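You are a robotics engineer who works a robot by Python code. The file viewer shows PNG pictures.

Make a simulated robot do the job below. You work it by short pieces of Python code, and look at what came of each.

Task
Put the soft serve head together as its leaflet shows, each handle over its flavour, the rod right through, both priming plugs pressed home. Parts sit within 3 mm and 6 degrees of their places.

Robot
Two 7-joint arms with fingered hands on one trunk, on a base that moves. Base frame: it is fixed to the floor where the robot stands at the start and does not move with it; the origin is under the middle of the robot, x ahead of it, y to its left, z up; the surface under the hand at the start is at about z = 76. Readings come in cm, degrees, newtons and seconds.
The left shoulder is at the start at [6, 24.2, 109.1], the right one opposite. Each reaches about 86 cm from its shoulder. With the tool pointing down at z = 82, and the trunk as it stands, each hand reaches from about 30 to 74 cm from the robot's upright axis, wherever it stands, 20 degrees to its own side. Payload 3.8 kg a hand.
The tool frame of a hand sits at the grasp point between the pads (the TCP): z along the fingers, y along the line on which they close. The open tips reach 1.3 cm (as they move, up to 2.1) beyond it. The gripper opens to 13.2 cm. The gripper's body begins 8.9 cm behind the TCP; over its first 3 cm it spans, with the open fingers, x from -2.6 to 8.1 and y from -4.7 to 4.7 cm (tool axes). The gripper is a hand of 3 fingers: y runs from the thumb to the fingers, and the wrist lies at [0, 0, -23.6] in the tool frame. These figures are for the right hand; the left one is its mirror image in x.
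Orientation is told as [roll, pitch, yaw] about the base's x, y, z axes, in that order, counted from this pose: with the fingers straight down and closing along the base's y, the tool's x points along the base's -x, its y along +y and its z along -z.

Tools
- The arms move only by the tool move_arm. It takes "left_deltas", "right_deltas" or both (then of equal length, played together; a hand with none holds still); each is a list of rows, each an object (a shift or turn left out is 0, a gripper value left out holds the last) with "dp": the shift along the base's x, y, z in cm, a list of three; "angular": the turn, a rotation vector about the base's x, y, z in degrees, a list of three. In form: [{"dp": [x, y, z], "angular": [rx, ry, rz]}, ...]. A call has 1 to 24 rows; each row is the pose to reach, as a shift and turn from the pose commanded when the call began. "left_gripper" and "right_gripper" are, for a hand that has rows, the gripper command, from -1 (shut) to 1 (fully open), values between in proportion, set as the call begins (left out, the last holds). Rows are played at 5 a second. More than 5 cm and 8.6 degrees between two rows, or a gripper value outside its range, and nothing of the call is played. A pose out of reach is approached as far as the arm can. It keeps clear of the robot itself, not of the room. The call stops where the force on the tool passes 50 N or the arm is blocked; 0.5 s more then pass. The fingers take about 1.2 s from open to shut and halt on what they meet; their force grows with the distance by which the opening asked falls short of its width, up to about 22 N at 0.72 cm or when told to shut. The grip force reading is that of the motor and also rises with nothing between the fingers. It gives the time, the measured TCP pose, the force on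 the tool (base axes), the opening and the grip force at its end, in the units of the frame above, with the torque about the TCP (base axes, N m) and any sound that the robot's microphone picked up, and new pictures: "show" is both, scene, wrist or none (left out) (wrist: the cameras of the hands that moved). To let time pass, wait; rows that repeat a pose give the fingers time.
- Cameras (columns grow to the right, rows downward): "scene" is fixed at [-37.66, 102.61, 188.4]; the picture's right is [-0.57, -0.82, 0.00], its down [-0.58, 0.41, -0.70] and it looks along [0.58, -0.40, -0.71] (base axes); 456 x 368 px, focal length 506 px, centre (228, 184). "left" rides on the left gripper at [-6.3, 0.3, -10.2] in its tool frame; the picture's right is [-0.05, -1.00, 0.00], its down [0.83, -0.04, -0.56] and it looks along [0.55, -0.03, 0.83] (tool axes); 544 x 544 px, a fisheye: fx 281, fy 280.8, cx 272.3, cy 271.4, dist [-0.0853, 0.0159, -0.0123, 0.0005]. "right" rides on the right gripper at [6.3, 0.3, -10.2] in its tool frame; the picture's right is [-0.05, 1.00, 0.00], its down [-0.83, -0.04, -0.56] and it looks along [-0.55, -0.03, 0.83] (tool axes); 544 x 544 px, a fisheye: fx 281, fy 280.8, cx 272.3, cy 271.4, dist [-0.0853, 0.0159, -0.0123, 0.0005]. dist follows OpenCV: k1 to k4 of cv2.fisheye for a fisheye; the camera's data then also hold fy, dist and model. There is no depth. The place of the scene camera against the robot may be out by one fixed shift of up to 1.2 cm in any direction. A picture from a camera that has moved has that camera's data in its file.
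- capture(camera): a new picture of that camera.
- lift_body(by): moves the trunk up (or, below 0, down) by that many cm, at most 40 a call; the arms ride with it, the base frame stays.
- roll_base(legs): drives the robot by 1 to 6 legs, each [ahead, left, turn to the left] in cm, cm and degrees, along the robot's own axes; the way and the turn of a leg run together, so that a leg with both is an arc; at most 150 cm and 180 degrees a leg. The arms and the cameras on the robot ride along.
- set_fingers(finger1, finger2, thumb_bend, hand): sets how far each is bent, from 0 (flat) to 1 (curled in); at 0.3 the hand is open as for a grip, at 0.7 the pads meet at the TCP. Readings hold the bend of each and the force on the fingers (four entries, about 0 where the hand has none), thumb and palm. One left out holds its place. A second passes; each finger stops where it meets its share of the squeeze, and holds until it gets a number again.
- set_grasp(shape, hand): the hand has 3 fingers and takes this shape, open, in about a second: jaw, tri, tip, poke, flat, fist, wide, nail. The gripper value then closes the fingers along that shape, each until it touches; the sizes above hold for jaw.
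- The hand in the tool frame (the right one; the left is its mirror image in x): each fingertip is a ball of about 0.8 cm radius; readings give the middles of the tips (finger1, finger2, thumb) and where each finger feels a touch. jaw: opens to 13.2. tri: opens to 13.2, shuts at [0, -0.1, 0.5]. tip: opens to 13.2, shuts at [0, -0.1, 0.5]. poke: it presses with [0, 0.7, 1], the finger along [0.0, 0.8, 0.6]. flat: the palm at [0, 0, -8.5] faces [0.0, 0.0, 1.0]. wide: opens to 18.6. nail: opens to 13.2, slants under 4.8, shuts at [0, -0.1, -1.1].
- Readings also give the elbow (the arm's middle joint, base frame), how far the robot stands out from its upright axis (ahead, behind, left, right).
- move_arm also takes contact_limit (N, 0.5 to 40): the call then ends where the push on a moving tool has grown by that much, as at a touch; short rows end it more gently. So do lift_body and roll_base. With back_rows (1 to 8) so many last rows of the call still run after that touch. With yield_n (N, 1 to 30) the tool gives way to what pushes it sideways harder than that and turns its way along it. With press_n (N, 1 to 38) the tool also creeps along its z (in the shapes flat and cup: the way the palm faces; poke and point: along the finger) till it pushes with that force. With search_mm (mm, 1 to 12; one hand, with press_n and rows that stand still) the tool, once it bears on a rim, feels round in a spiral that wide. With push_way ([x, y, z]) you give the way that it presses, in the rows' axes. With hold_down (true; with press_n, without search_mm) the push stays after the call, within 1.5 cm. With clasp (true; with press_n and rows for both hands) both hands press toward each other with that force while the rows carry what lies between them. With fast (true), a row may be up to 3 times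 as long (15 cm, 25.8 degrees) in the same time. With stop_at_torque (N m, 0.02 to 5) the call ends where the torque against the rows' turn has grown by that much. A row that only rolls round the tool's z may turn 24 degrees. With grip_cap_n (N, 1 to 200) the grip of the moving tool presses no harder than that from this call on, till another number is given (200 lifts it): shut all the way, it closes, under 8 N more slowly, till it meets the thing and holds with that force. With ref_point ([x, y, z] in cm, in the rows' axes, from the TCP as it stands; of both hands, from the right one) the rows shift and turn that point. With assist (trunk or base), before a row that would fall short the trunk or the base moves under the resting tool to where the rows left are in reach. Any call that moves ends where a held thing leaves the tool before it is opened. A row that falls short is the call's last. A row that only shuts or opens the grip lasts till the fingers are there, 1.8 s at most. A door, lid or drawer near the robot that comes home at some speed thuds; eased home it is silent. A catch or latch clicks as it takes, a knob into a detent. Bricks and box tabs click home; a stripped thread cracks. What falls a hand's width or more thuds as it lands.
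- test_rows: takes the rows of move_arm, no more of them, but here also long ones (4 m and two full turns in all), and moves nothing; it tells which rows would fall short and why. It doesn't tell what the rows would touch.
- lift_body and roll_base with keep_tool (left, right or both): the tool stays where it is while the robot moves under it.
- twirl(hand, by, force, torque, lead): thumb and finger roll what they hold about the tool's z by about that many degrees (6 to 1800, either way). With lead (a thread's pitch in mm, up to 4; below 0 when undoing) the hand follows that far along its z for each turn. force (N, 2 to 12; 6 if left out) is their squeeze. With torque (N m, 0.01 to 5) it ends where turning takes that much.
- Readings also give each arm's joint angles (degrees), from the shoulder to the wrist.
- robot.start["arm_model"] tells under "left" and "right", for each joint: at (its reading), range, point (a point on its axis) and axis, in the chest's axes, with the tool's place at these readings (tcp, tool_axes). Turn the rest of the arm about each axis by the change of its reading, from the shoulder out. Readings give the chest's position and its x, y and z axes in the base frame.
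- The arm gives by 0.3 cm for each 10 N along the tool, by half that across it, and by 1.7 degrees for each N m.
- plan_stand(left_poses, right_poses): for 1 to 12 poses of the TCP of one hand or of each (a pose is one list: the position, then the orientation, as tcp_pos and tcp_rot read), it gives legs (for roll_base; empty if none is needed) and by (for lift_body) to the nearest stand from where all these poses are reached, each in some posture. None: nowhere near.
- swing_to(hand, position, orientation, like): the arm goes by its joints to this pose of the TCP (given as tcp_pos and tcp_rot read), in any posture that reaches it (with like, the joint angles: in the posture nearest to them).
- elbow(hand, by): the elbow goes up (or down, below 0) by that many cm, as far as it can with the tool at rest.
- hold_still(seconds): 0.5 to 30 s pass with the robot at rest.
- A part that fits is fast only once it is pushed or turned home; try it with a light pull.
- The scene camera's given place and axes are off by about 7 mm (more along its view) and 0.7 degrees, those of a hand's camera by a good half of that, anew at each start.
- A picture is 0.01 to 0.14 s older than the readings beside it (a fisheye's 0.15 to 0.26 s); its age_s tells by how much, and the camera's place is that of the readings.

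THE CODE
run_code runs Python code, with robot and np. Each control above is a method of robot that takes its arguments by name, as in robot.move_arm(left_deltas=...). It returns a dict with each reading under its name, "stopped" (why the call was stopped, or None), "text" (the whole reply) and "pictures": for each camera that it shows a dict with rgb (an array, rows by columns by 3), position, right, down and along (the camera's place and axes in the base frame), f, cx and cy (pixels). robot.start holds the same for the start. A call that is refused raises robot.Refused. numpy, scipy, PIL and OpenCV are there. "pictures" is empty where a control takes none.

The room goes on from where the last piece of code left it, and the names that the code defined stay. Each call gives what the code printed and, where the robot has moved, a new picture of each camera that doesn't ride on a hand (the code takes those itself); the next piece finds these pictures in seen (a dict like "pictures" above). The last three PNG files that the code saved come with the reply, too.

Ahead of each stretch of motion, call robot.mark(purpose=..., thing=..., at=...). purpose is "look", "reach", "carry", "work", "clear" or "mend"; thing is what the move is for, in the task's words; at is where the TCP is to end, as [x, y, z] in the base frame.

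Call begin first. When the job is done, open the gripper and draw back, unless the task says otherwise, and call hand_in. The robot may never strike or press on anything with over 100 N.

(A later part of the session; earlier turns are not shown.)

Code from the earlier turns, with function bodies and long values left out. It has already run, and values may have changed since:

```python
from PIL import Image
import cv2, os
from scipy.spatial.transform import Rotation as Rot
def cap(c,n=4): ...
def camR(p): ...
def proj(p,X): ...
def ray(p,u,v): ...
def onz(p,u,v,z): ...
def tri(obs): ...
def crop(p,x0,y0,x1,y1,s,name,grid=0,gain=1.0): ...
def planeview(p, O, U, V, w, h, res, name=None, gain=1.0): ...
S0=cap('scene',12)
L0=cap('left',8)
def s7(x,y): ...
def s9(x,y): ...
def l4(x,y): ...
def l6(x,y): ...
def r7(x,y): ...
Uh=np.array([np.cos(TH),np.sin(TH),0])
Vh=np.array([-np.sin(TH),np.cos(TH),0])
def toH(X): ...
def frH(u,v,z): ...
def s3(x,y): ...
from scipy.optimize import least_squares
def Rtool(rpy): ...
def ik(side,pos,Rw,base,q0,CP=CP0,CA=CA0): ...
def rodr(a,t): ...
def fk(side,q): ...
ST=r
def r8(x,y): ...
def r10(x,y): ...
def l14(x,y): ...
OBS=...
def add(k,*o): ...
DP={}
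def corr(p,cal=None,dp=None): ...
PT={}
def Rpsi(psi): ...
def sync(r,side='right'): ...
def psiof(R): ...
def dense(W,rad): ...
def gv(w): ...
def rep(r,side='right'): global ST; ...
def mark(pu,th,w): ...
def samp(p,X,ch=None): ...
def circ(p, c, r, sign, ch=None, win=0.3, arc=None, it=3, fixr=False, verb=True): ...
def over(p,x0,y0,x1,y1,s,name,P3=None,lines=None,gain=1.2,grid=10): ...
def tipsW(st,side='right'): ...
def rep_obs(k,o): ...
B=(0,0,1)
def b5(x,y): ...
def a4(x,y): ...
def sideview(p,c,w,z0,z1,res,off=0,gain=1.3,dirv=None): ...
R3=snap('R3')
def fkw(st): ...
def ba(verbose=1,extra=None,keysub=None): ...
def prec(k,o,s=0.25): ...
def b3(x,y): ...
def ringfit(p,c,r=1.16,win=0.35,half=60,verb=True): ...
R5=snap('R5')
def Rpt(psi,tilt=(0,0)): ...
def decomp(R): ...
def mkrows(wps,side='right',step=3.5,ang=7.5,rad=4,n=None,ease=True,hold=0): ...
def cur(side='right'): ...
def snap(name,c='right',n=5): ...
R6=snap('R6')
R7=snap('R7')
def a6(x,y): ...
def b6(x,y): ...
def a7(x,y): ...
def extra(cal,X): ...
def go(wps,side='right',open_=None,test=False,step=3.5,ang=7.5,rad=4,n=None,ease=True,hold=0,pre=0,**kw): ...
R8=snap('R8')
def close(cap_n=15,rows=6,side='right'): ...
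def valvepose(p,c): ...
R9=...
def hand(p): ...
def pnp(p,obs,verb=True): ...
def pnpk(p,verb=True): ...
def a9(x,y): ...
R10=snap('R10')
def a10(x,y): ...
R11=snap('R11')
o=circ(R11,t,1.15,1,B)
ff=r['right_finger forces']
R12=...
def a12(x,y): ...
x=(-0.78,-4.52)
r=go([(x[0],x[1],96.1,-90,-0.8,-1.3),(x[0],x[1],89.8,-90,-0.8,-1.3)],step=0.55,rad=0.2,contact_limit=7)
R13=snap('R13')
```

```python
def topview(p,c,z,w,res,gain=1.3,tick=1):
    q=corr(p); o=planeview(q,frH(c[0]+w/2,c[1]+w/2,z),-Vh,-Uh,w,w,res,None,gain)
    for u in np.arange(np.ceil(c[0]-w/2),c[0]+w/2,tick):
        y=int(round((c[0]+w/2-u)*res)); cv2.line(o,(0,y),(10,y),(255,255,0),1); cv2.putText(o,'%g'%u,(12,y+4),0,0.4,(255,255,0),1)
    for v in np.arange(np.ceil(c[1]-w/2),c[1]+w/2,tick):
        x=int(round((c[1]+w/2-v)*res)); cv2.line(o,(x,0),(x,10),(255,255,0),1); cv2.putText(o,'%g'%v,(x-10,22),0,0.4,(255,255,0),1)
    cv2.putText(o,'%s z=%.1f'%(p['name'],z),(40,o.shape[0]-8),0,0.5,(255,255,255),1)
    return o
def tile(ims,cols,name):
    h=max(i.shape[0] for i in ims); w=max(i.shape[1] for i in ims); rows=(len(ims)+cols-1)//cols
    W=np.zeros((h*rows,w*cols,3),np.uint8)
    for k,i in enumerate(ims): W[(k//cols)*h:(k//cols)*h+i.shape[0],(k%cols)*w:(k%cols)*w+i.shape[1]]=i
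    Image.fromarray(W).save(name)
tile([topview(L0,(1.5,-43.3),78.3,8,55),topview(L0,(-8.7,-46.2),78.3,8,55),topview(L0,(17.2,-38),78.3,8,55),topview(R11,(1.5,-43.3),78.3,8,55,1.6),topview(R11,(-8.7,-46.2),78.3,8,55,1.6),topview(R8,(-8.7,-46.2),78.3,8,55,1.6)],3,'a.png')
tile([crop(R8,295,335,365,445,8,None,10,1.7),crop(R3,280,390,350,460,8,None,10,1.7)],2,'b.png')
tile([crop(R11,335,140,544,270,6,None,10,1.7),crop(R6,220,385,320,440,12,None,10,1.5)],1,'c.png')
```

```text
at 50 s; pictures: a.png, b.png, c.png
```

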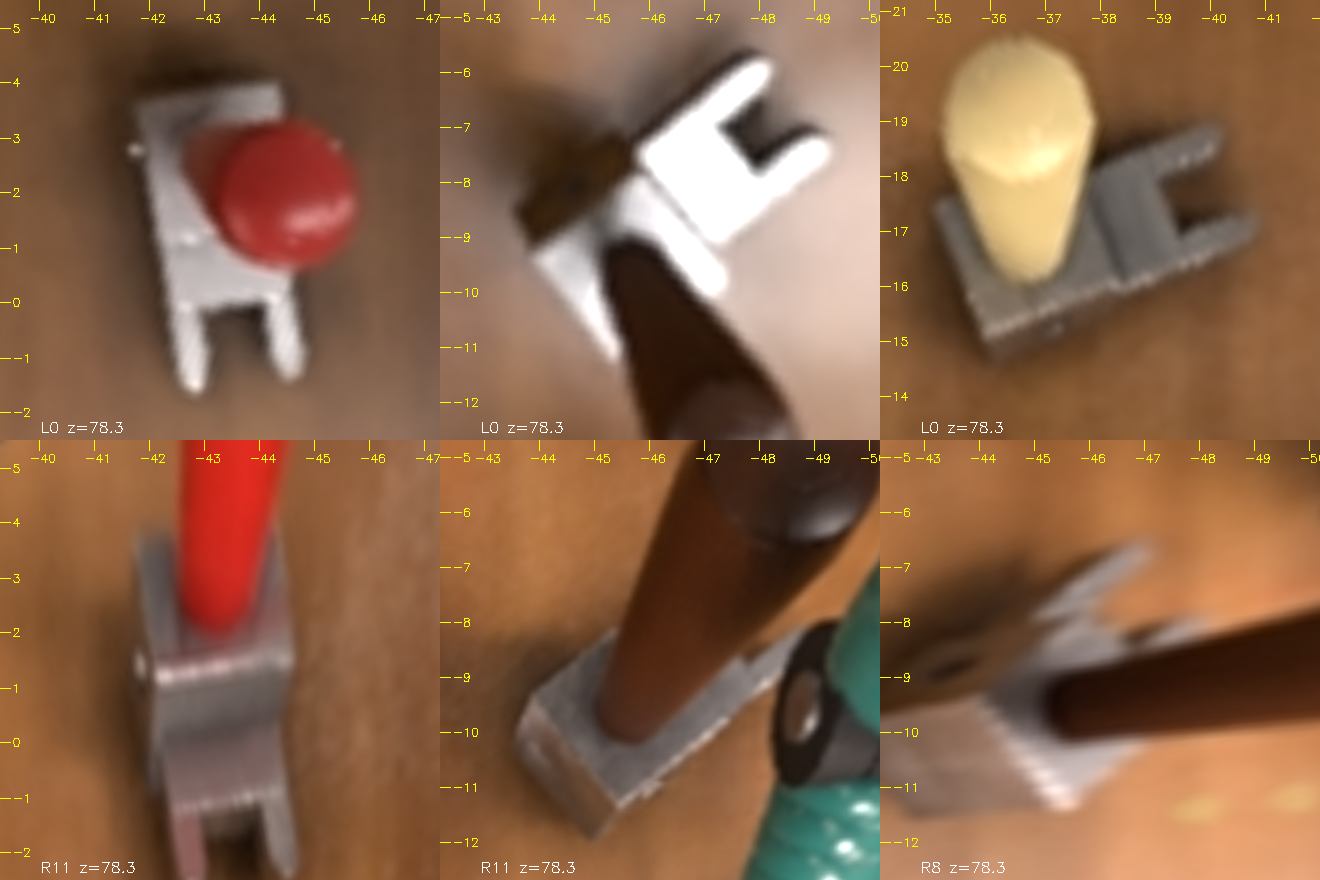

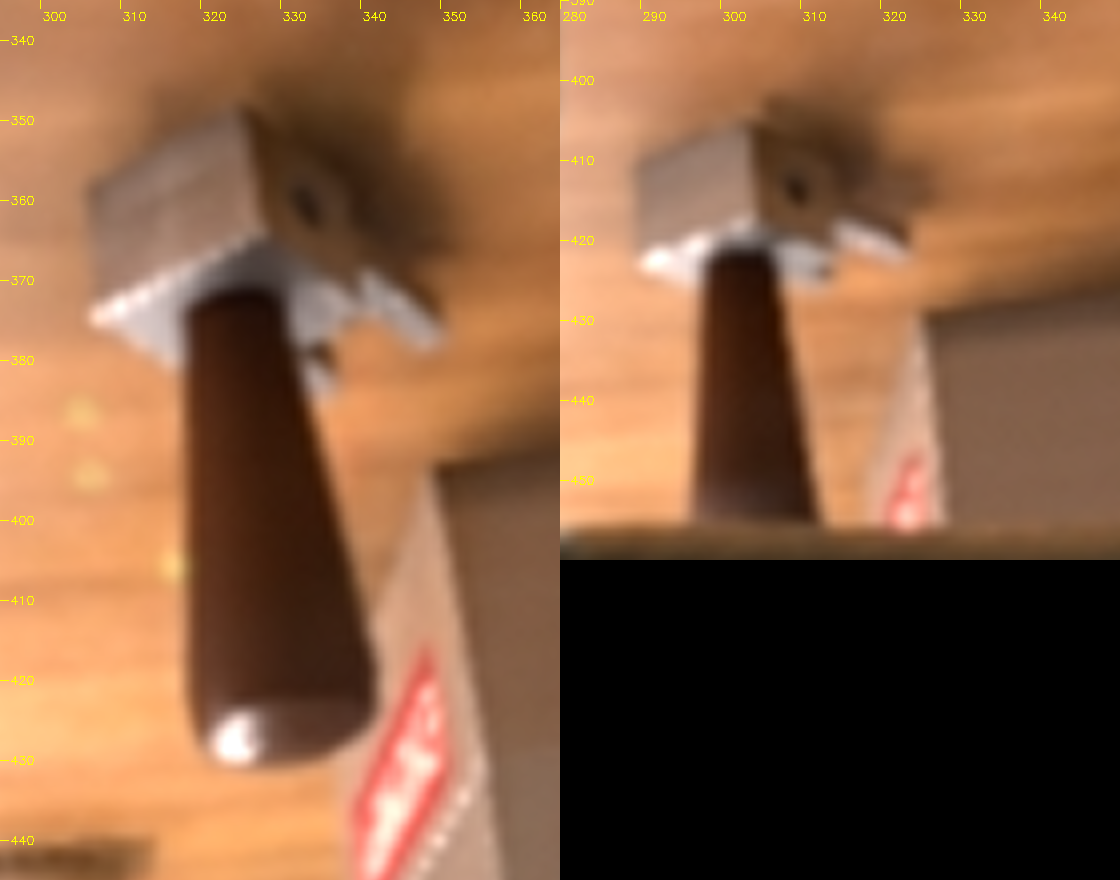

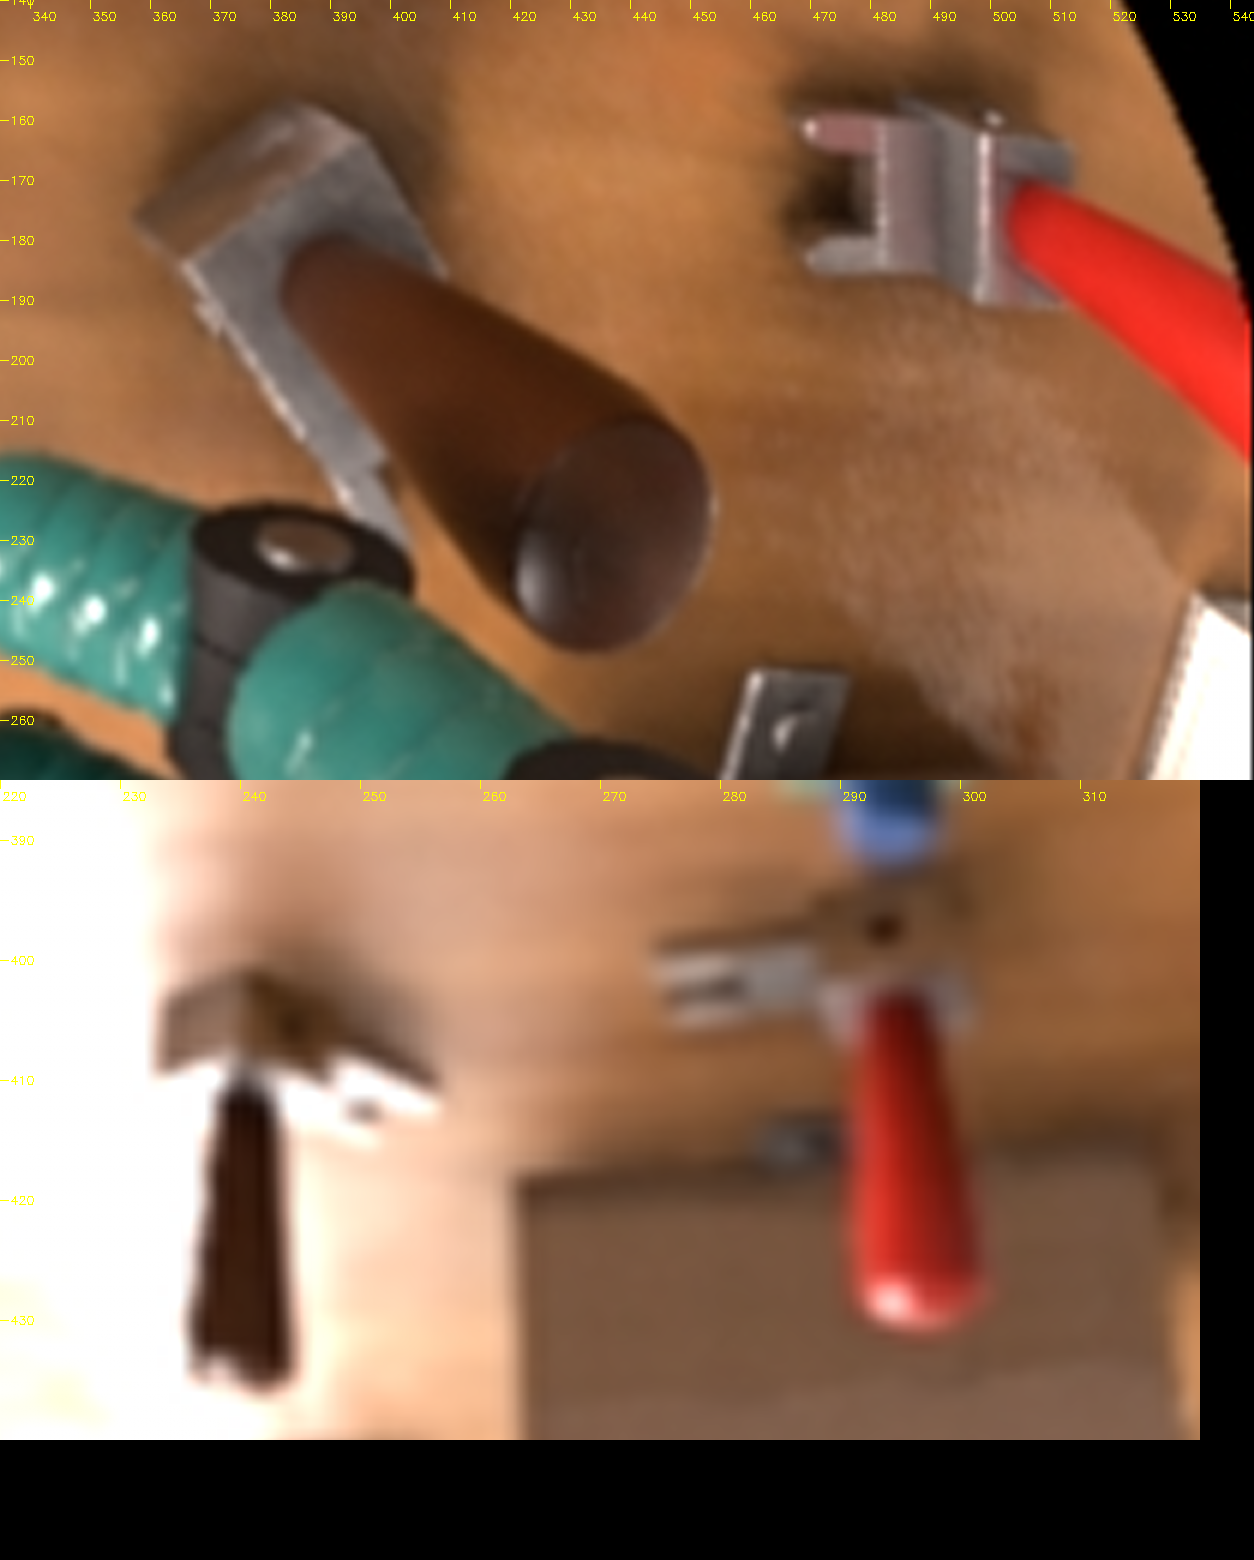

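```python
def tv(p,c,z,w,res,x,y):
    uv=proj(corr(p),frH(c[0]+w/2-y/res,c[1]+w/2-x/res,z)); return (p,uv[0],uv[1])
def e8(x,y): return (R8,295+x/8,335+y/8)
def e3(x,y): return (R3,280+(x-560)/8,390+y/8)
def e11(x,y): return (R11,335+x/6,140+y/6)
def e6(x,y): return (R6,220+x/12,385+(y-780)/12)
tr=lambda x,y: tv(L0,(1.5,-43.3),78.3,8,55,x,y); tb=lambda x,y: tv(L0,(-8.7,-46.2),78.3,8,55,x-440,y); ty=lambda x,y: tv(L0,(17.2,-38),78.3,8,55,x-880,y)
def hpts(D):
    a,b,h,s,c,t,d,f,hz,k=D
    return {'FL':(-a,b,h),'FR':(-a,-b,h),'BL':(a,b,h),'BR':(a,-b,h),'fl':(-a,b,0),'fr':(-a,-b,0),'sL':(s,c,f),'sR':(s,-c,f),'tL':(t,d,f),'tR':(t,-d,f),'hL':(0,b,hz),'hR':(0,-b,hz),'K':(0,0,k)}
HO={'brn':[('FR',e8(90,323)),('FL',e8(263,236)),('hL',e8(308,208)),('fl',e8(243,106)),('fr',e8(86,190)),('tL',e8(440,338)),('K',e8(284,718)),
 ('FR',e11(182,266)),('FL',e11(361,143)),('fr',e11(132,217)),('fl',e11(301,100)),('K',e11(615,534)),
 ('hL',e3(796,187)),('FR',e3(640,266)),('fl',e3(751,122)),('tL',e3(908,256)),
 ('FL',tb(533,258)),('BL',tb(635,173)),('BR',tb(728,290)),('sL',tb(718,128)),('sR',tb(760,174)),('tL',tb(768,64)),('tR',tb(829,143)),('hL',e6(294,1028)),('fl',tb(513,211))],
 'red':[('BR',e11(982,131)),('BL',e11(978,303)),('FR',e11(1078,148)),('sR',e11(880,152)),('sL',e11(880,238)),('tR',e11(803,128)),('tL',e11(805,260)),
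 ('FR',tr(136,100)),('FL',tr(278,83)),('BR',tr(157,247)),('sR',tr(203,309)),('sL',tr(262,303)),('tR',tr(196,392)),('tL',tr(293,380)),('K',tr(287,193)),('hR',e6(885,929)),('K',e6(918,1297))],
 'yel':[('FL',ty(934,206)),('FR',ty(989,338)),('BR',ty(1122,287)),('sL',ty(1159,183)),('sR',ty(1181,237)),('tL',ty(1222,136)),('tR',ty(1257,222)),('K',ty(1019,112)),('K',(S0,150+222/7,155+110/7))]}
def hW(pose,X,zb): 
    R=Rot.from_euler('z',pose[2],degrees=True).as_matrix(); x=R@np.array(X); return frH(pose[0]+x[0],pose[1]+x[1],zb+x[2])
def fH(x,rep=False):
    D=x[:10]; zb=x[10]; hp=hpts(D); r=[]
    for i,k in enumerate(HO):
        for n,(p,u,v) in HO[k]:
            e=proj(corr(p,None,DP.get(p['name'],np.zeros(6))+np.r_[(x[20+3*PN.index(p['name']):23+3*PN.index(p['name'])] if p['name'] in PN else np.zeros(3)),0,0,0]),hW(x[11+3*i:14+3*i],hp[n],zb))-(u,v); r+=list(e)
            if rep and np.abs(e).max()>1.2: print(k,n,p['name'],e)
    return np.r_[r,x[20:]/0.08,(zb-76.15)/0.1]
PN=['R8','R11','L0','R3','R6']
s=least_squares(fH,np.r_[1.3,1.3,2.1,2.65,.55,4.2,.8,1.3,1.1,8,76.15,-9.7,-45.6,-48,2.5,-43.2,187,16.8,-36.7,-72,np.zeros(15)],loss='soft_l1'); fH(s.x,True)
HD=s.x[:10]; print(dict(zip('a b h s c t d f hz k'.split(),HD.round(2))),s.x[10]); HP={k:s.x[11+3*i:14+3*i] for i,k in enumerate(HO)}; print(HP, s.x[20:])
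```

```text
brn fl R11 [-1.21 -0.17]
{'a': np.float64(1.27), 'b': np.float64(1.29), 'h': np.float64(2.11), 's': np.float64(2.81), 'c': np.float64(0.6), 't': np.float64(4.3), 'd': np.float64(0.93), 'f': np.float64(1.05), 'hz': np.float64(1.0), 'k': np.float64(8.19)} 76.23609546018103
{'brn': array([ -9.55, -45.68, -51.52]), 'red': array([  2.59, -43.24, 188.63]), 'yel': array([ 16.75, -36.69, -68.09])} [ 0.02 -0.02 -0.   -0.01  0.02  0.02 -0.02 -0.04 -0.01 -0.06  0.    0.01  0.01 -0.01  0.  ]
at 50 s; pictures: none, as the robot has not moved
```

```python
def tcp_for(c,psi,cy=0.26,cx=0.0):
    y=np.array([np.cos(np.radians(psi+90)),np.sin(np.radians(psi+90))]); x=np.array([np.cos(np.radians(psi+180)),np.sin(np.radians(psi+180))])
    return np.array(c[:2])-cy*y-cx*x
mark('clear','third draw valve',(-0.78,-4.52,93.5))
r=go([(-0.78,-4.52,93.5,-90,-0.8,-1.3)],open_=3.8,pre=2,step=2,ease=False)
ps=HP['brn'][2]+90; c=tcp_for(HP['brn'],ps)
w=(c[0],c[1],83.5,ps)
wps=[(-1.5,-7.5,95,-82),(c[0],c[1],92,ps),w]
go(wps,test=True,rad=[3,4],step=4,ang=8)
mark('reach','chocolate handle',w)
r=go(wps,open_=4.4,rad=[3,4],step=4,ang=8)
R14=snap('R14')
def hlines(pose,zb,D=None,R=None):
    a,b,h,s,c,t,d,f,hz,k=HD if D is None else D; fw=1.1
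    Ls=[[(-a,b,h),(a,b,h),(a,-b,h),(-a,-b,h),(-a,b,h)],[(-a,b,0),(a,b,0),(a,-b,0),(-a,-b,0),(-a,b,0)],
        [(a,fw,f),(t-.3,fw,f),(t,d,f),(t-.3,c,f),(s,c,f),(s,-c,f),(t-.3,-c,f),(t,-d,f),(t-.3,-fw,f),(a,-fw,f)],
        [(1.08*np.cos(x),1.08*np.sin(x),k-0.15) for x in np.linspace(0,2*np.pi,30)]]
    for sg in (1,-1): Ls.append([(0.35*np.cos(x),sg*b,hz+0.35*np.sin(x)) for x in np.linspace(0,2*np.pi,16)])
    return [np.array([hW(pose,X,zb) for X in L]) for L in Ls]
over(R14,170,120,380,330,5,'a.png',P3=tipsW(ST),lines=hlines(HP['brn'],76.23),gain=1.6)
over(R14,170,120,380,330,5,'b.png',P3={},gain=1.6)
```

```text
t 51.6 stopped: None | uvz [-0.91 -4.36 93.41] rot [1.3, -0.5, -67.9] psi -90.2 | F [ 0.72 -0.08 -0.4 ] T [-0.01  0.01 -0.01] | w 3.77 gf 0.1
   ff [0.0, 0.1, 0.1, 0.0, 0.0, 0.0] tips [[1.26, 2.7, 0.6], [-1.17, 2.66, 0.45], [0.07, -2.79, 0.39]] q [122.6, 35.0, -80.8, 83.0, 100.7, -88.0, 74.3]
    ["right joints allow a turn about the tool's z of: [100.0, -240.0]"]
   read-cmd [-0.13  0.16 -0.09]
20 every row is in reach
right fingertips at the last pose, as now bent (base frame): [[34.3, 34.1, 82.7], [35.5, 36.2, 82.8], [39.7, 32.5, 82.9]]
t 56.0 stopped: None | uvz [ -9.48 -45.75  83.44] rot [0.1, 0.0, 60.7] psi 38.4 | F [-0.22 -0.02 -0.1 ] T [ 0.   -0.02 -0.01] | w 4.34 gf 0.0
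   ff [0.0, 0.0, 0.0, 0.0, 0.0, 0.0] tips [[1.21, 3.05, 0.52], [-1.17, 2.97, 0.46], [0.03, -3.11, 0.41]] q [86.8, 99.3, -74.7, 115.7, 94.9, -72.0, -91.0]
    ["right joints allow a turn about the tool's z of: [260.0, -80.0]"]
   read-cmd [-0.09  0.13 -0.06]
at 56 s; pictures: scene, a.png, b.png
```

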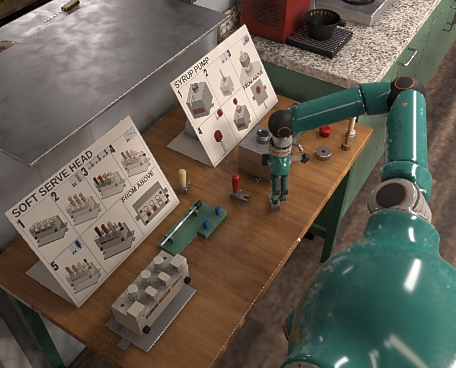

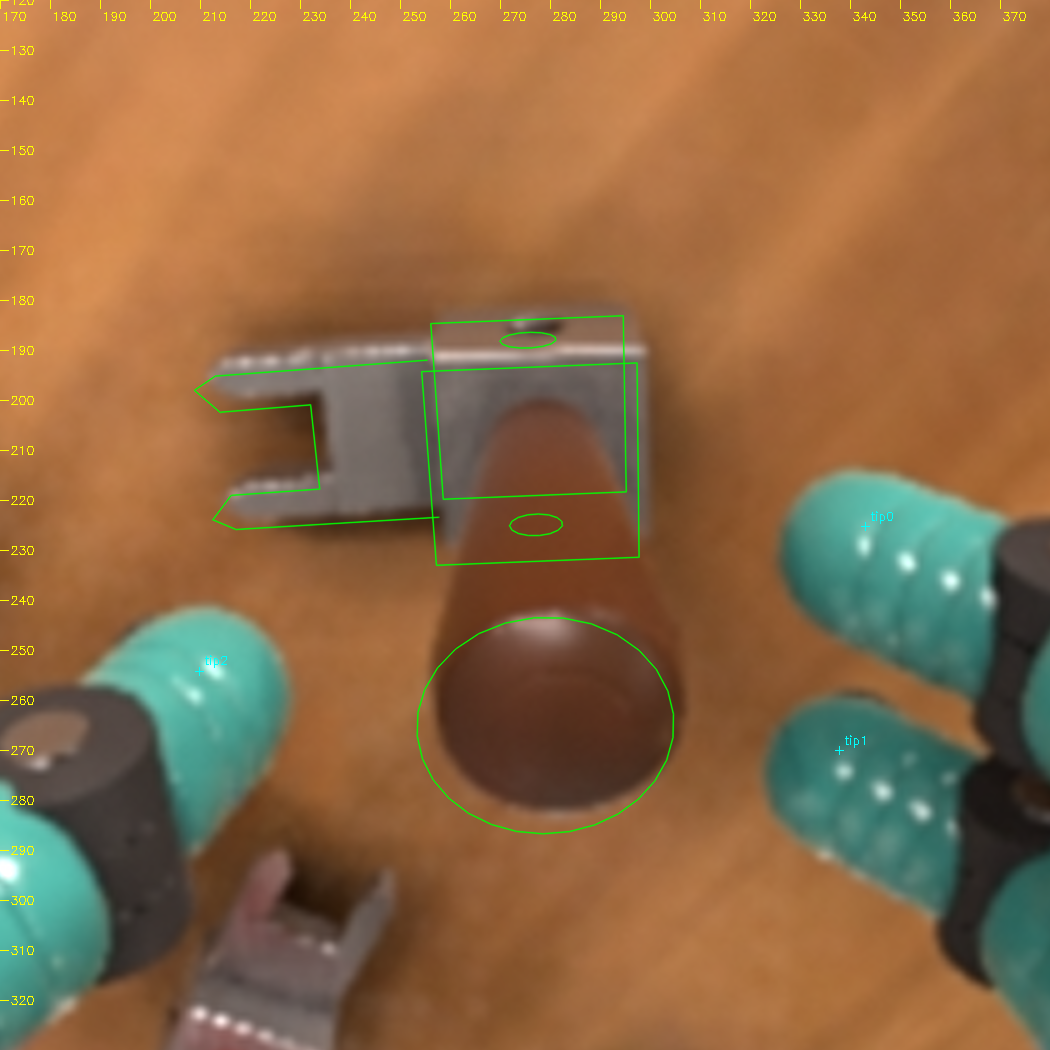

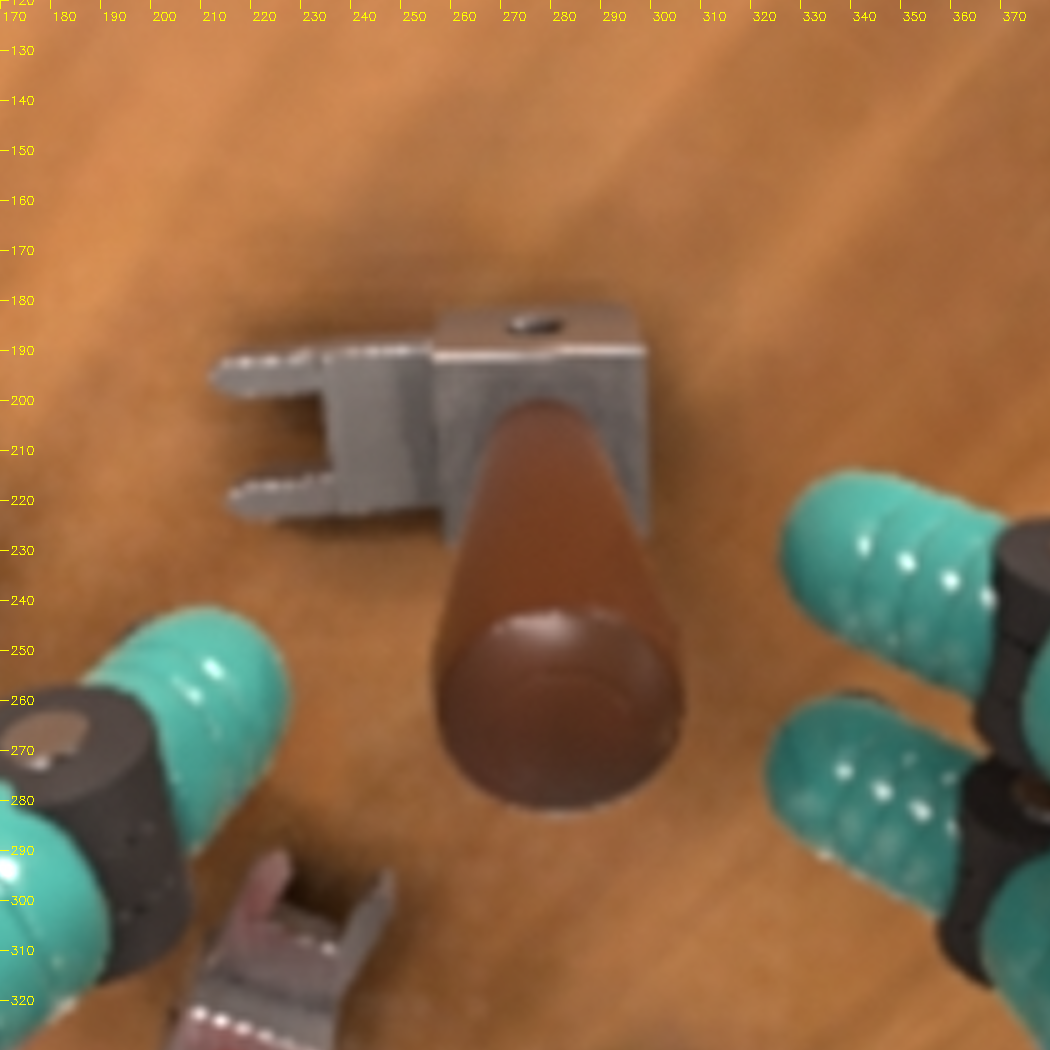

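```python
def hp2(D=None):
    D=HD if D is None else D; d=hpts(D); a,b=D[0],D[1]; d['br']=(a,-b,0); d['bl']=(a,b,0); return d
def hfit(p,cl,pose0,zb0,free_tilt=False,zs=0.05,D=None,verb=True):
    hp=hp2(D); q=corr(p)
    def W(x,X):
        R=Rot.from_rotvec(np.radians([x[4],x[5],0])).as_matrix()@Rot.from_euler('z',x[3],degrees=True).as_matrix()
        y=R@(np.array(X)-[0,0,6.7])+[x[0],x[1],x[2]+6.7]; return frH(*y)
    def f(x):
        r=[]
        for n,(u,v) in cl.items(): r+=list((proj(q,W(x,hp[n]))-(u,v))/0.6)
        return np.r_[r,(x[2]-zb0)/zs,x[4:]/(5 if free_tilt else 0.01)]
    s=least_squares(f,[pose0[0],pose0[1],zb0,pose0[2],0,0],loss='soft_l1'); x=s.x
    h,R=hand(p)
    if verb:
        print('res',{n:(proj(q,W(x,hp[n]))-cl[n]).round(1).tolist() for n in cl})
        print('base',toH(W(x,(0,0,0))),'yaw %.1f'%x[3],'tilt',x[4:],'| grip pt in hand',R.T@(W(x,(0,0,6.7))-h),'base in hand',R.T@(W(x,(0,0,0))-h),'yaw-psi %.1f'%(x[3]-decomp(R)[0]),'hand',toH(h))
    return x,(lambda X:W(x,X))
def cl5(d,x0=170,y0=120,s=5): return {k:(x0+v[0]/s,y0+v[1]/s) for k,v in d.items()}
cl=cl5({'BR':(432,357),'FR':(648,349),'fr':(633,303),'hR':(537,325),'sR':(323,393),'sL':(332,476),'tR':(209,379),'tL':(226,504),'K':(560,712),'BL':(446,549),'FL':(651,541)})
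x,W=hfit(R14,cl,HP['brn'],76.2)
x,W=hfit(R14,cl,HP['brn'],76.2,zs=1,free_tilt=True)
for p,u,v,z in [(R5,282.08,265.86,0.33),(R6,281.44,266.59,0.33),(R9,282.18,270.31,0.4),(R12,284.37,268.97,0.45)]:
    h,R=hand(p); q=corr(p); d=R.T@ray(q,u,v); o=R.T@(q['position']-h); print('valve top in hand',o+d*(-z-o[2])/d[2])
planeview(corr(R14),hW(x[[0,1,3]],(5,-2,0),76.2+1.05),hW(x[[0,1,3]],(-1,0,0),0)-hW(x[[0,1,3]],(0,0,0),0),hW(x[[0,1,3]],(0,1,0),0)-hW(x[[0,1,3]],(0,0,0),0),7,4,150,'a.png',1.8);
```

```text
res {'BR': [0.2, -0.1], 'FR': [-0.1, -0.4], 'fr': [-0.1, -0.2], 'hR': [0.3, 0.1], 'sR': [-0.2, -0.3], 'sL': [-0.2, -0.1], 'tR': [-0.6, -0.3], 'tL': [-0.3, 0.6], 'K': [0.6, 0.8], 'BL': [0.5, 0.2], 'FL': [-0.2, -0.0]}
base [ -9.76 -45.65  76.09] yaw -51.1 tilt [0. 0.] | grip pt in hand [0.27 0.28 0.88] base in hand [0.27 0.27 7.58] yaw-psi -89.7 hand [ -9.37 -45.71  83.68]
res {'BR': [0.3, -0.0], 'FR': [-0.3, -0.3], 'fr': [-0.1, 0.0], 'hR': [0.3, 0.3], 'sR': [0.0, -0.3], 'sL': [0.0, -0.1], 'tR': [-0.3, -0.3], 'tL': [-0.0, 0.5], 'K': [-0.1, 0.0], 'BL': [0.5, 0.1], 'FL': [-0.3, 0.0]}
base [ -9.73 -45.63  76.02] yaw -51.1 tilt [ 0.29 -0.05] | grip pt in hand [0.25 0.26 0.96] base in hand [0.23 0.28 7.66] yaw-psi -89.7 hand [ -9.37 -45.71  83.68]
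valve top in hand [-0.04  0.26 -0.33]
valve top in hand [-0.08  0.24 -0.33]
valve top in hand [-0.22  0.26 -0.4 ]
valve top in hand [-0.12  0.36 -0.45]
at 56 s; pictures: a.png
```

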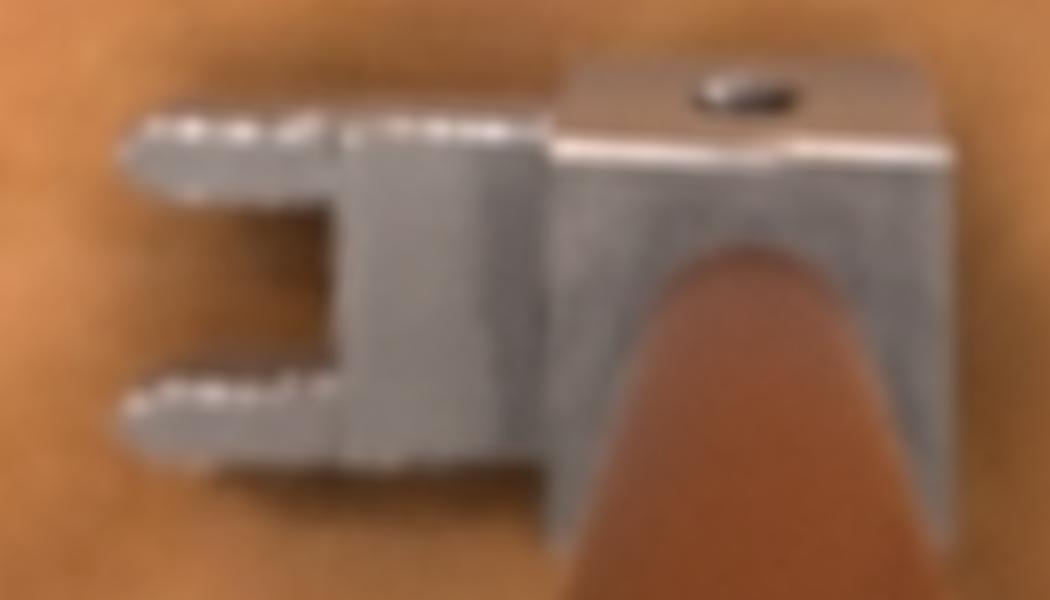

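```python
k=cur(); ps=k[3]; dx=0.33*np.array([np.cos(np.radians(ps+180)),np.sin(np.radians(ps+180))])
r=go([(k[0]+dx[0],k[1]+dx[1],83.5,ps)],open_=0,n=1,ease=False,hold=6,grip_cap_n=15)
R15=snap('R15')
over(R15,170,120,380,330,5,'b.png',P3={},gain=1.6)
```

```text
t 57.8 stopped: None | uvz [ -9.64 -45.94  83.41] rot [0.0, 0.0, 60.7] psi 38.4 | F [-0.69 -0.37  0.4 ] T [ 0.06  0.03 -0.04] | w 1.22 gf 15.1
   ff [5.5, 7.4, 0.0, 0.0, 12.4, 0.0] tips [[1.27, 1.08, 0.55], [-1.16, 1.56, 0.52], [-0.01, -1.42, 0.37]] q [86.5, 99.8, -74.8, 115.9, 94.9, -71.7, -91.3]
    ["right joints allow a turn about the tool's z of: [260.0, -80.0]"]
   read-cmd [ 0.01  0.16 -0.09]
   touch [[0.66, 0.74, 0.38], [-0.88, 1.09, 0.48], [-0.1, -0.75, 0.31]]
at 58 s; pictures: scene, b.png
```

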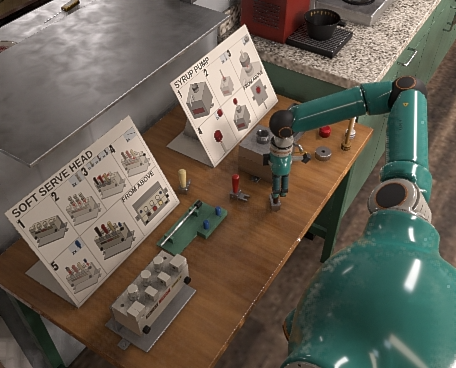

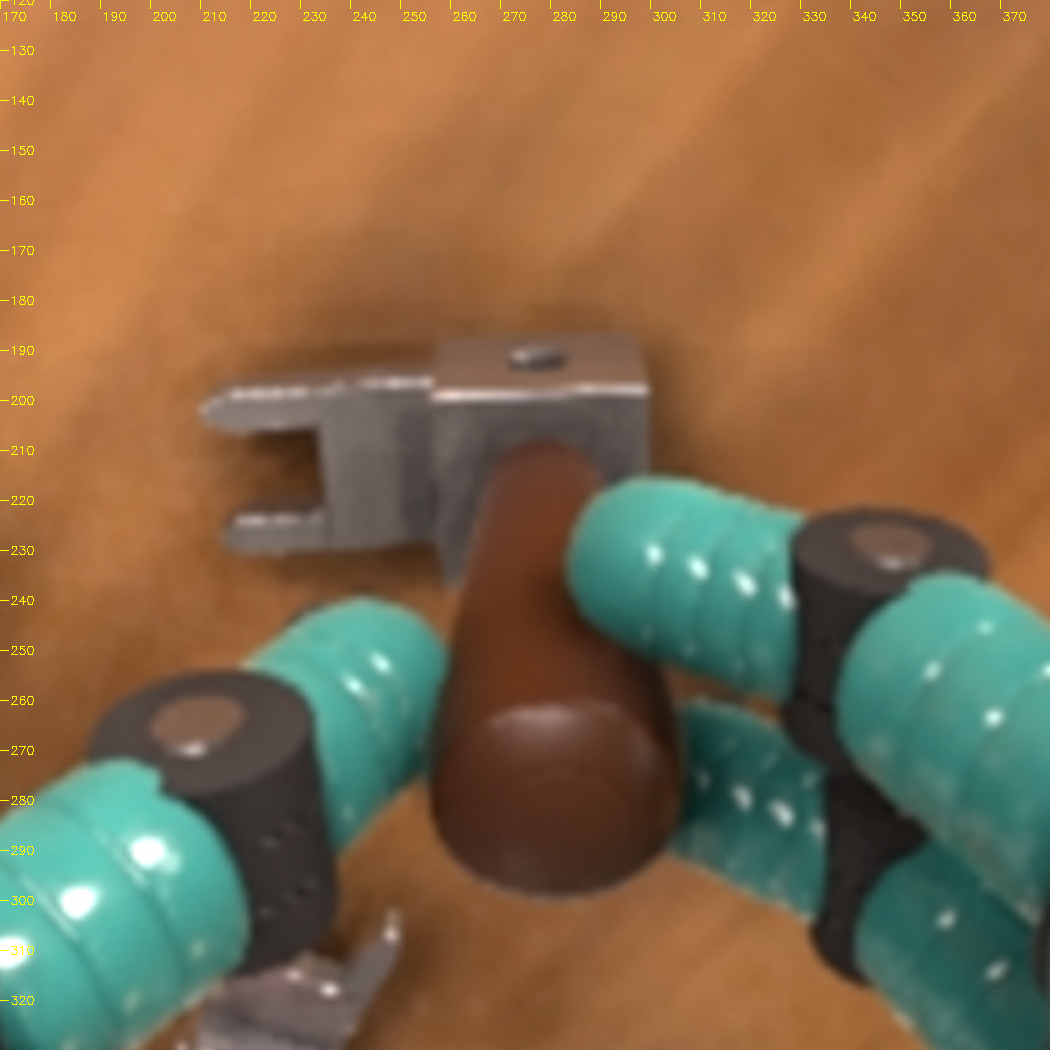

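```python
cl=cl5({'BR':(432,398),'FR':(650,388),'fr':(637,331),'hR':(538,357),'sR':(318,429),'sL':(325,515),'tR':(199,410),'tL':(220,540),'K':(556,800),'BL':(446,592)})
x,W=hfit(R15,cl,HP['brn'],76.1,zs=0.1,free_tilt=True)
x,W=hfit(R15,cl,HP['brn'],76.1,zs=1,free_tilt=True)
```

```text
res {'BR': [-0.4, -0.2], 'FR': [-0.2, 0.0], 'fr': [-0.4, 0.4], 'hR': [0.1, 0.8], 'sR': [-0.0, -0.5], 'sL': [0.6, -0.9], 'tR': [0.2, 0.4], 'tL': [0.0, 0.2], 'K': [0.1, 0.0], 'BL': [0.0, -0.4]}
base [ -9.83 -45.85  76.37] yaw -51.2 tilt [-0.67  1.6 ] | grip pt in hand [-0.21  0.21  0.41] base in hand [-0.02  0.26  7.11] yaw-psi -89.7 hand [ -9.68 -46.06  83.48]
res {'BR': [-0.4, -0.3], 'FR': [0.1, -0.1], 'fr': [-0.1, 0.4], 'hR': [0.2, 0.7], 'sR': [-0.1, -0.5], 'sL': [0.5, -0.8], 'tR': [-0.0, 0.4], 'tL': [-0.2, 0.4], 'K': [0.0, 0.1], 'BL': [0.1, -0.2]}
base [ -9.87 -45.86  76.47] yaw -51.1 tilt [-0.41  1.44] | grip pt in hand [-0.14  0.21  0.31] base in hand [0.01 0.27 7.01] yaw-psi -89.7 hand [ -9.68 -46.06  83.48]
at 58 s; pictures: none, as the robot has not moved
```

```python
k=cur()
w=(-9.5,4.4,95.15,89.7,1.6,-0.4)
wps=[(k[0],k[1],88,k[3]),(-12,-14,95.5,78,1,0),(-11.5,3,95.3,89.7,1.6,-0.4),w]
go(wps,test=True)
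mark('carry','chocolate handle',(-3.6,4.4,94.8))
r=go(wps,rad=[3,8,2],step=3.8)
R16=snap('R16')
over(R16,60,20,380,340,3.5,'a.png',gain=1.5)
over(R16,120,130,320,300,6,'b.png',P3={},gain=1.5)
```

```text
18 every row is in reach
right fingertips at the last pose, as now bent (base frame): [[17.5, 78.8, 94.5], [16.1, 80.9, 94.5], [19.4, 80.9, 94.6]]
t 61.6 stopped: None | uvz [-9.42  4.47 95.08] rot [-0.4, -1.5, 111.9] psi 89.6 | F [ 0.88  0.29 -0.5 ] T [-0.   -0.03  0.02] | w 1.21 gf 14.9
   ff [5.4, 9.0, 0.0, 0.1, 13.2, 0.0] tips [[1.2, 1.0, 0.55], [-1.21, 1.43, 0.44], [-0.01, -1.42, 0.37]] q [123.0, 23.7, -72.6, 86.9, 98.9, -91.6, -89.4]
    ["right joints allow a turn about the tool's z of: [290.0, -80.0]"]
   read-cmd [ 0.08  0.07 -0.07]
   touch [[0.69, 0.67, 0.42], [-0.92, 1.11, 0.32], [-0.15, -0.77, 0.25]]
at 62 s; pictures: scene, a.png, b.png
```

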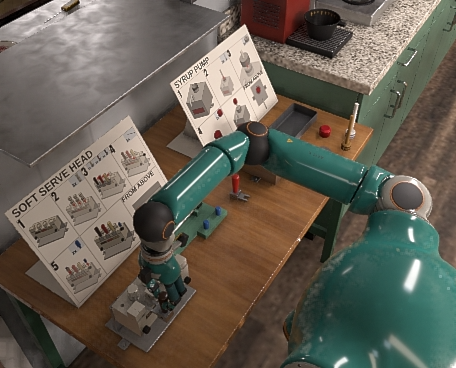

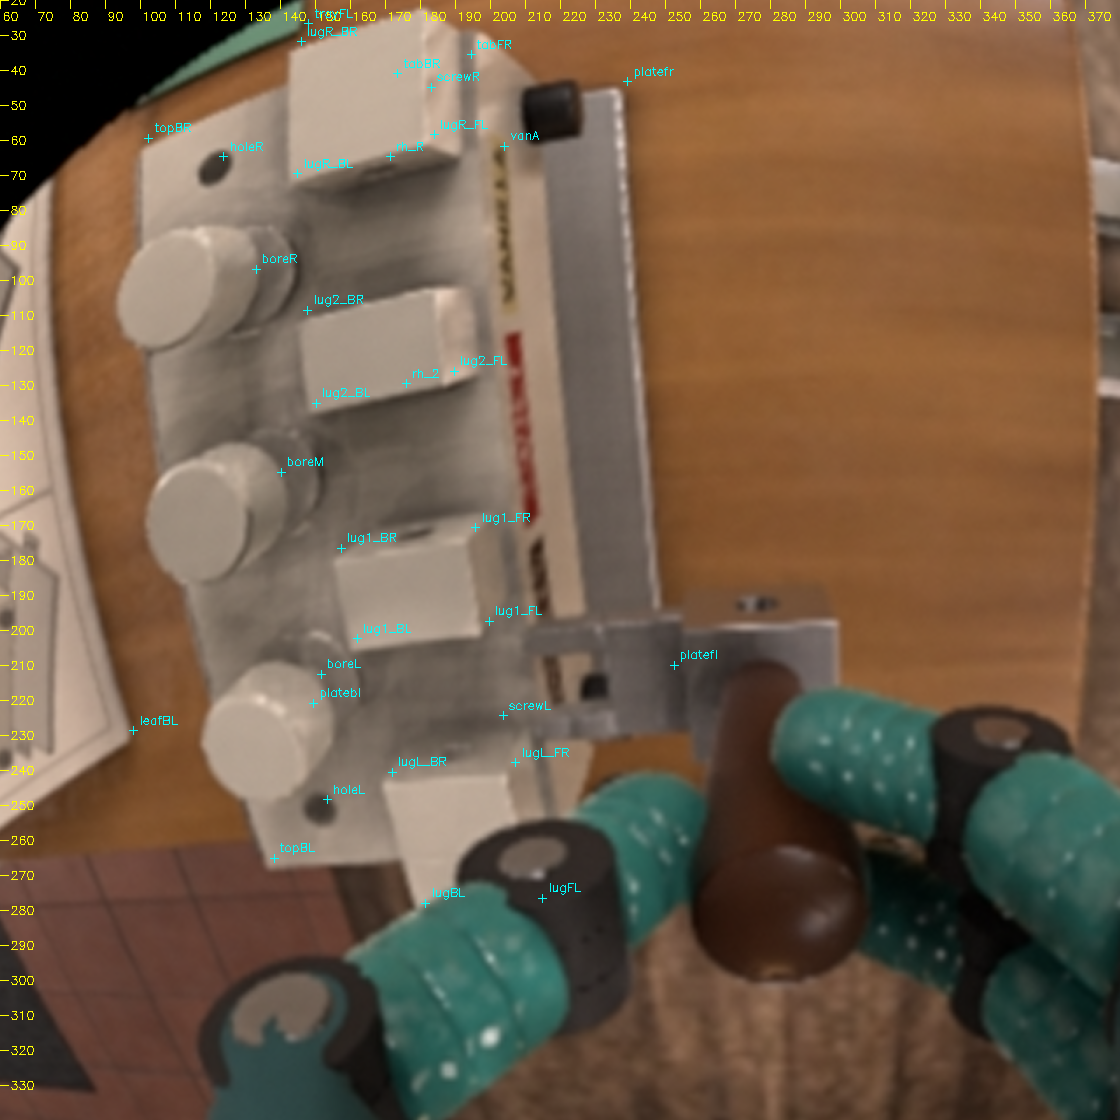

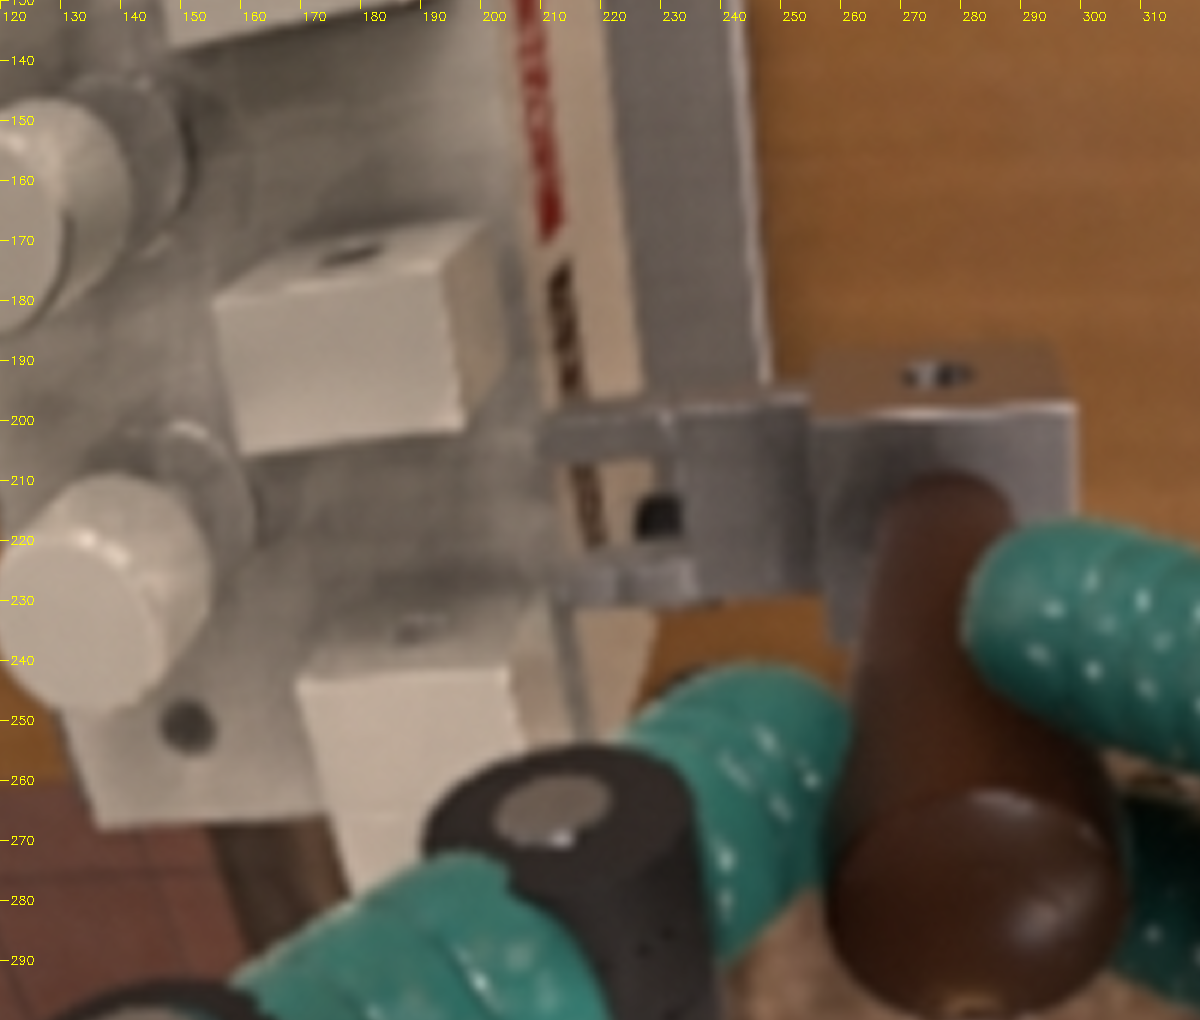

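```python
def a16(x,y): return (R16,60+x/3.5,20+y/3.5)
def b16(x,y): return (R16,120+x/6,130+y/6)
add('lug1_BR',b16(213,299)); add('lug1_BL',b16(243,456)); add('lug1_FL',b16(463,429)); add('lug1_FR',b16(440,268))
add('lugL_BR',b16(298,680)); add('lugL_FR',b16(509,666)); add('topBL',b16(98,829)); add('topBR',a16(140,152))
add('lug2_BR',a16(299,320)); add('lug2_BL',a16(309,411)); add('lug2_FL',a16(441,386)); add('lugR_BR',a16(290,52)); add('lugR_BL',a16(291,174)); add('lugR_FL',a16(423,144)); add('platefr',a16(620,88))
add('rh_1R',b16(354,256)); 
prec('holeL',circ(R16,toH(PT['holeL']),0.42,-1,win=0.45),0.3); prec('holeR',circ(R16,toH(PT['holeR']),0.42,-1,win=0.45),0.3)
OBS['lugR_BL']=[o for o in OBS['lugR_BL'] if o[0]['name']!='R10']
ba(extra=extra,verbose=1,keysub=[k for k in OBS if k.startswith(('lug','bore','hole','rh','top','plate','plug'))])
for p in (R3,R6,R7,R9,R10,R12,R16): print(p['name'],toH(hand(p)[0]),toH(hand(p)[0])-toH(p['cmd'][0]),decomp(hand(p)[1]))
cl=cl5({'BR':(812,419),'FR':(1078,405),'fr':(1056,341),'hR':(939,375),'sR':(678,458),'sL':(687,562),'tR':(535,440),'tL':(555,590),'K':(977,905),'BL':(831,646)},120,130,6)
x,W=hfit(R16,cl,(-9.7,4.6,0),hand(R16)[0][2]-7.1,zs=0.1,free_tilt=True)
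x,W=hfit(R16,cl,(-9.7,4.6,0),hand(R16)[0][2]-7.1,zs=1,free_tilt=True)
```

```text
R16 circle [ 0.57  7.97 87.66] r 0.422 px [151.31 251.35] mad 0.009
R16 circle [ 0.55 -7.47 87.66] r 0.424 px [121.21  67.87] mad 0.005
S0 rms 0.30 None []
L0 rms 0.26 [ 0.1   0.02 -0.04  0.03  0.03 -0.13] []
R1 rms 0.41 [ 0.08 -0.    0.1  -0.02  0.07  0.  ] []
R2 rms 0.41 [ 0.04 -0.17  0.01  0.1  -0.08 -0.02] [('vC_top', [-0.0, 1.3])]
R3 rms 0.52 [-0.15  0.    0.12 -0.09  0.06 -0.02] [('lugR_FR', [-1.1, -1.4])]
R0 rms 0.50 [-0.03  0.09  0.02 -0.14 -0.07  0.16] [('trayc3', [-0.4, 1.9])]
R6 rms 0.26 [ 0.05  0.04 -0.09 -0.03  0.04 -0.02] []
R8 rms 0.02 [-0.03  0.03  0.   -0.01 -0.01  0.  ] []
R11 rms 0.02 [ 0.01 -0.05 -0.    0.02  0.01 -0.  ] []
R16 rms 0.49 [ 0.06 -0.06  0.01  0.08  0.06  0.02] [('lugR_BL', [-0.2, 2.3])]
L1 rms 0.66 [ 0.01  0.    0.01 -0.01 -0.01  0.02] [('lugFL', [-0.5, -2.2])]
R7 rms 0.34 [ 0.06  0.02  0.09 -0.    0.01 -0.  ] [('lugL_BR', [1.6, -0.2])]
R9 rms 0.35 [-0.05  0.07 -0.23 -0.02 -0.04  0.02] []
R10 rms 0.37 [ 0.02 -0.03 -0.    0.01 -0.01  0.01] [('topBR', [0.3, -1.0])]
R12 rms 0.41 [ 0.02  0.07 -0.08 -0.01  0.02 -0.03] [('lugR_FL', [1.1, 0.5])]
{'scene': array([ 0.02, -0.  ,  1.59, -0.26, -0.02,  0.07]), 'left': array([ 0.53,  0.07, -0.05, -0.01, -0.  , -0.13]), 'right': array([-0.16, -0.01, -0.42, -0.09,  0.34, -0.11])}
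plug1 [  2.2  -27.43  80.35]; plug2 [  2.28 -33.5   80.31]; platefr [-6.69 -9.85 76.48]; holeL [ 0.35  7.77 87.75]; topBL [ 2.36  9.27 87.75]; lugBL [-2.46  9.21 89.91]; lugFL [-5.04  9.19 89.92]; holeR [ 0.37 -7.59 87.74]; boreL [-0.34  4.69 87.74]; boreM [-0.34  0.09 87.74]; boreR [-0.33 -4.51 87.74]; topBR [ 2.42 -9.09 87.74]; platefl [-6.76  9.87 76.52]; lugR_FR [-4.95 -9.13 89.96]; lugR_FL [-4.94 -5.91 89.92]; lugR_BR [-2.45 -9.07 89.92]; lugR_BL [-2.46 -5.96 89.88]; lugL_FR [-5.03  6.07 89.91]; lugL_BR [-2.5   6.06 89.91]; platebl [ 6.19 10.02 76.51]; rh_R [-3.77 -5.94 88.82]; rh_2 [-3.74 -1.24 88.91]; lug1_FL [-5.    3.24 89.92]; lug1_BL [-2.41  3.25 89.9 ]; lug1_FR [-5.    1.49 89.91]; lug1_BR [-2.46  1.46 89.91]; lug2_FL [-4.96 -1.34 89.95]; lug2_BL [-2.41 -1.35 89.88]; lug2_BR [-2.45 -3.12 89.91]
R3 [-12.32 -15.75  84.22] [0.07 0.03 0.02] (np.float64(-89.56138986191112), array([-0.05,  0.07]))
R6 [-0.59  4.64 97.26] [-0.07  0.09  0.26] (np.float64(-90.18964079572173), array([ 0.07, -2.5 ]))
R7 [-0.51  4.72 90.39] [ 0.08 -0.11  0.12] (np.float64(-90.24283930706358), array([-0.55, -2.24]))
R9 [-0.46 -0.08 96.92] [ 0.12 -0.16  0.32] (np.float64(-90.17835090612569), array([-0.22, -2.21]))
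R10 [-0.72  0.24 90.32] [ 0.01 -0.08 -0.01] (np.float64(-90.12265220585154), array([-0.95, -1.79]))
R12 [-0.57 -4.47 96.53] [ 0.08  0.01 -0.07] (np.float64(-90.14836205852095), array([-0.7 , -2.06]))
R16 [-9.64  4.5  95.16] [-0.14  0.1   0.01] (np.float64(89.68521491512368), array([ 1.34, -0.36]))
res {'BR': [0.1, 0.1], 'FR': [-0.5, 0.4], 'fr': [-0.2, -0.1], 'hR': [0.2, 0.0], 'sR': [-0.4, -0.5], 'sL': [0.2, -1.1], 'tR': [-0.2, -0.3], 'tL': [0.6, 0.5], 'K': [0.0, -0.1], 'BL': [0.1, 0.7]}
base [-9.82  4.64 88.1 ] yaw -0.1 tilt [-0.58 -0.88] | grip pt in hand [-0.2   0.29  0.37] base in hand [0.02 0.23 7.06] yaw-psi -89.8 hand [-9.64  4.5  95.16]
res {'BR': [0.1, 0.1], 'FR': [-0.4, 0.3], 'fr': [-0.1, -0.1], 'hR': [0.3, -0.0], 'sR': [-0.4, -0.5], 'sL': [0.1, -1.0], 'tR': [-0.3, -0.2], 'tL': [0.5, 0.6], 'K': [0.0, -0.1], 'BL': [0.1, 0.8]}
base [-9.83  4.62 88.14] yaw -0.1 tilt [-0.42 -0.83] | grip pt in hand [-0.17  0.29  0.32] base in hand [0.04 0.23 7.01] yaw-psi -89.8 hand [-9.64  4.5  95.16]
at 62 s; pictures: none, as the robot has not moved
```

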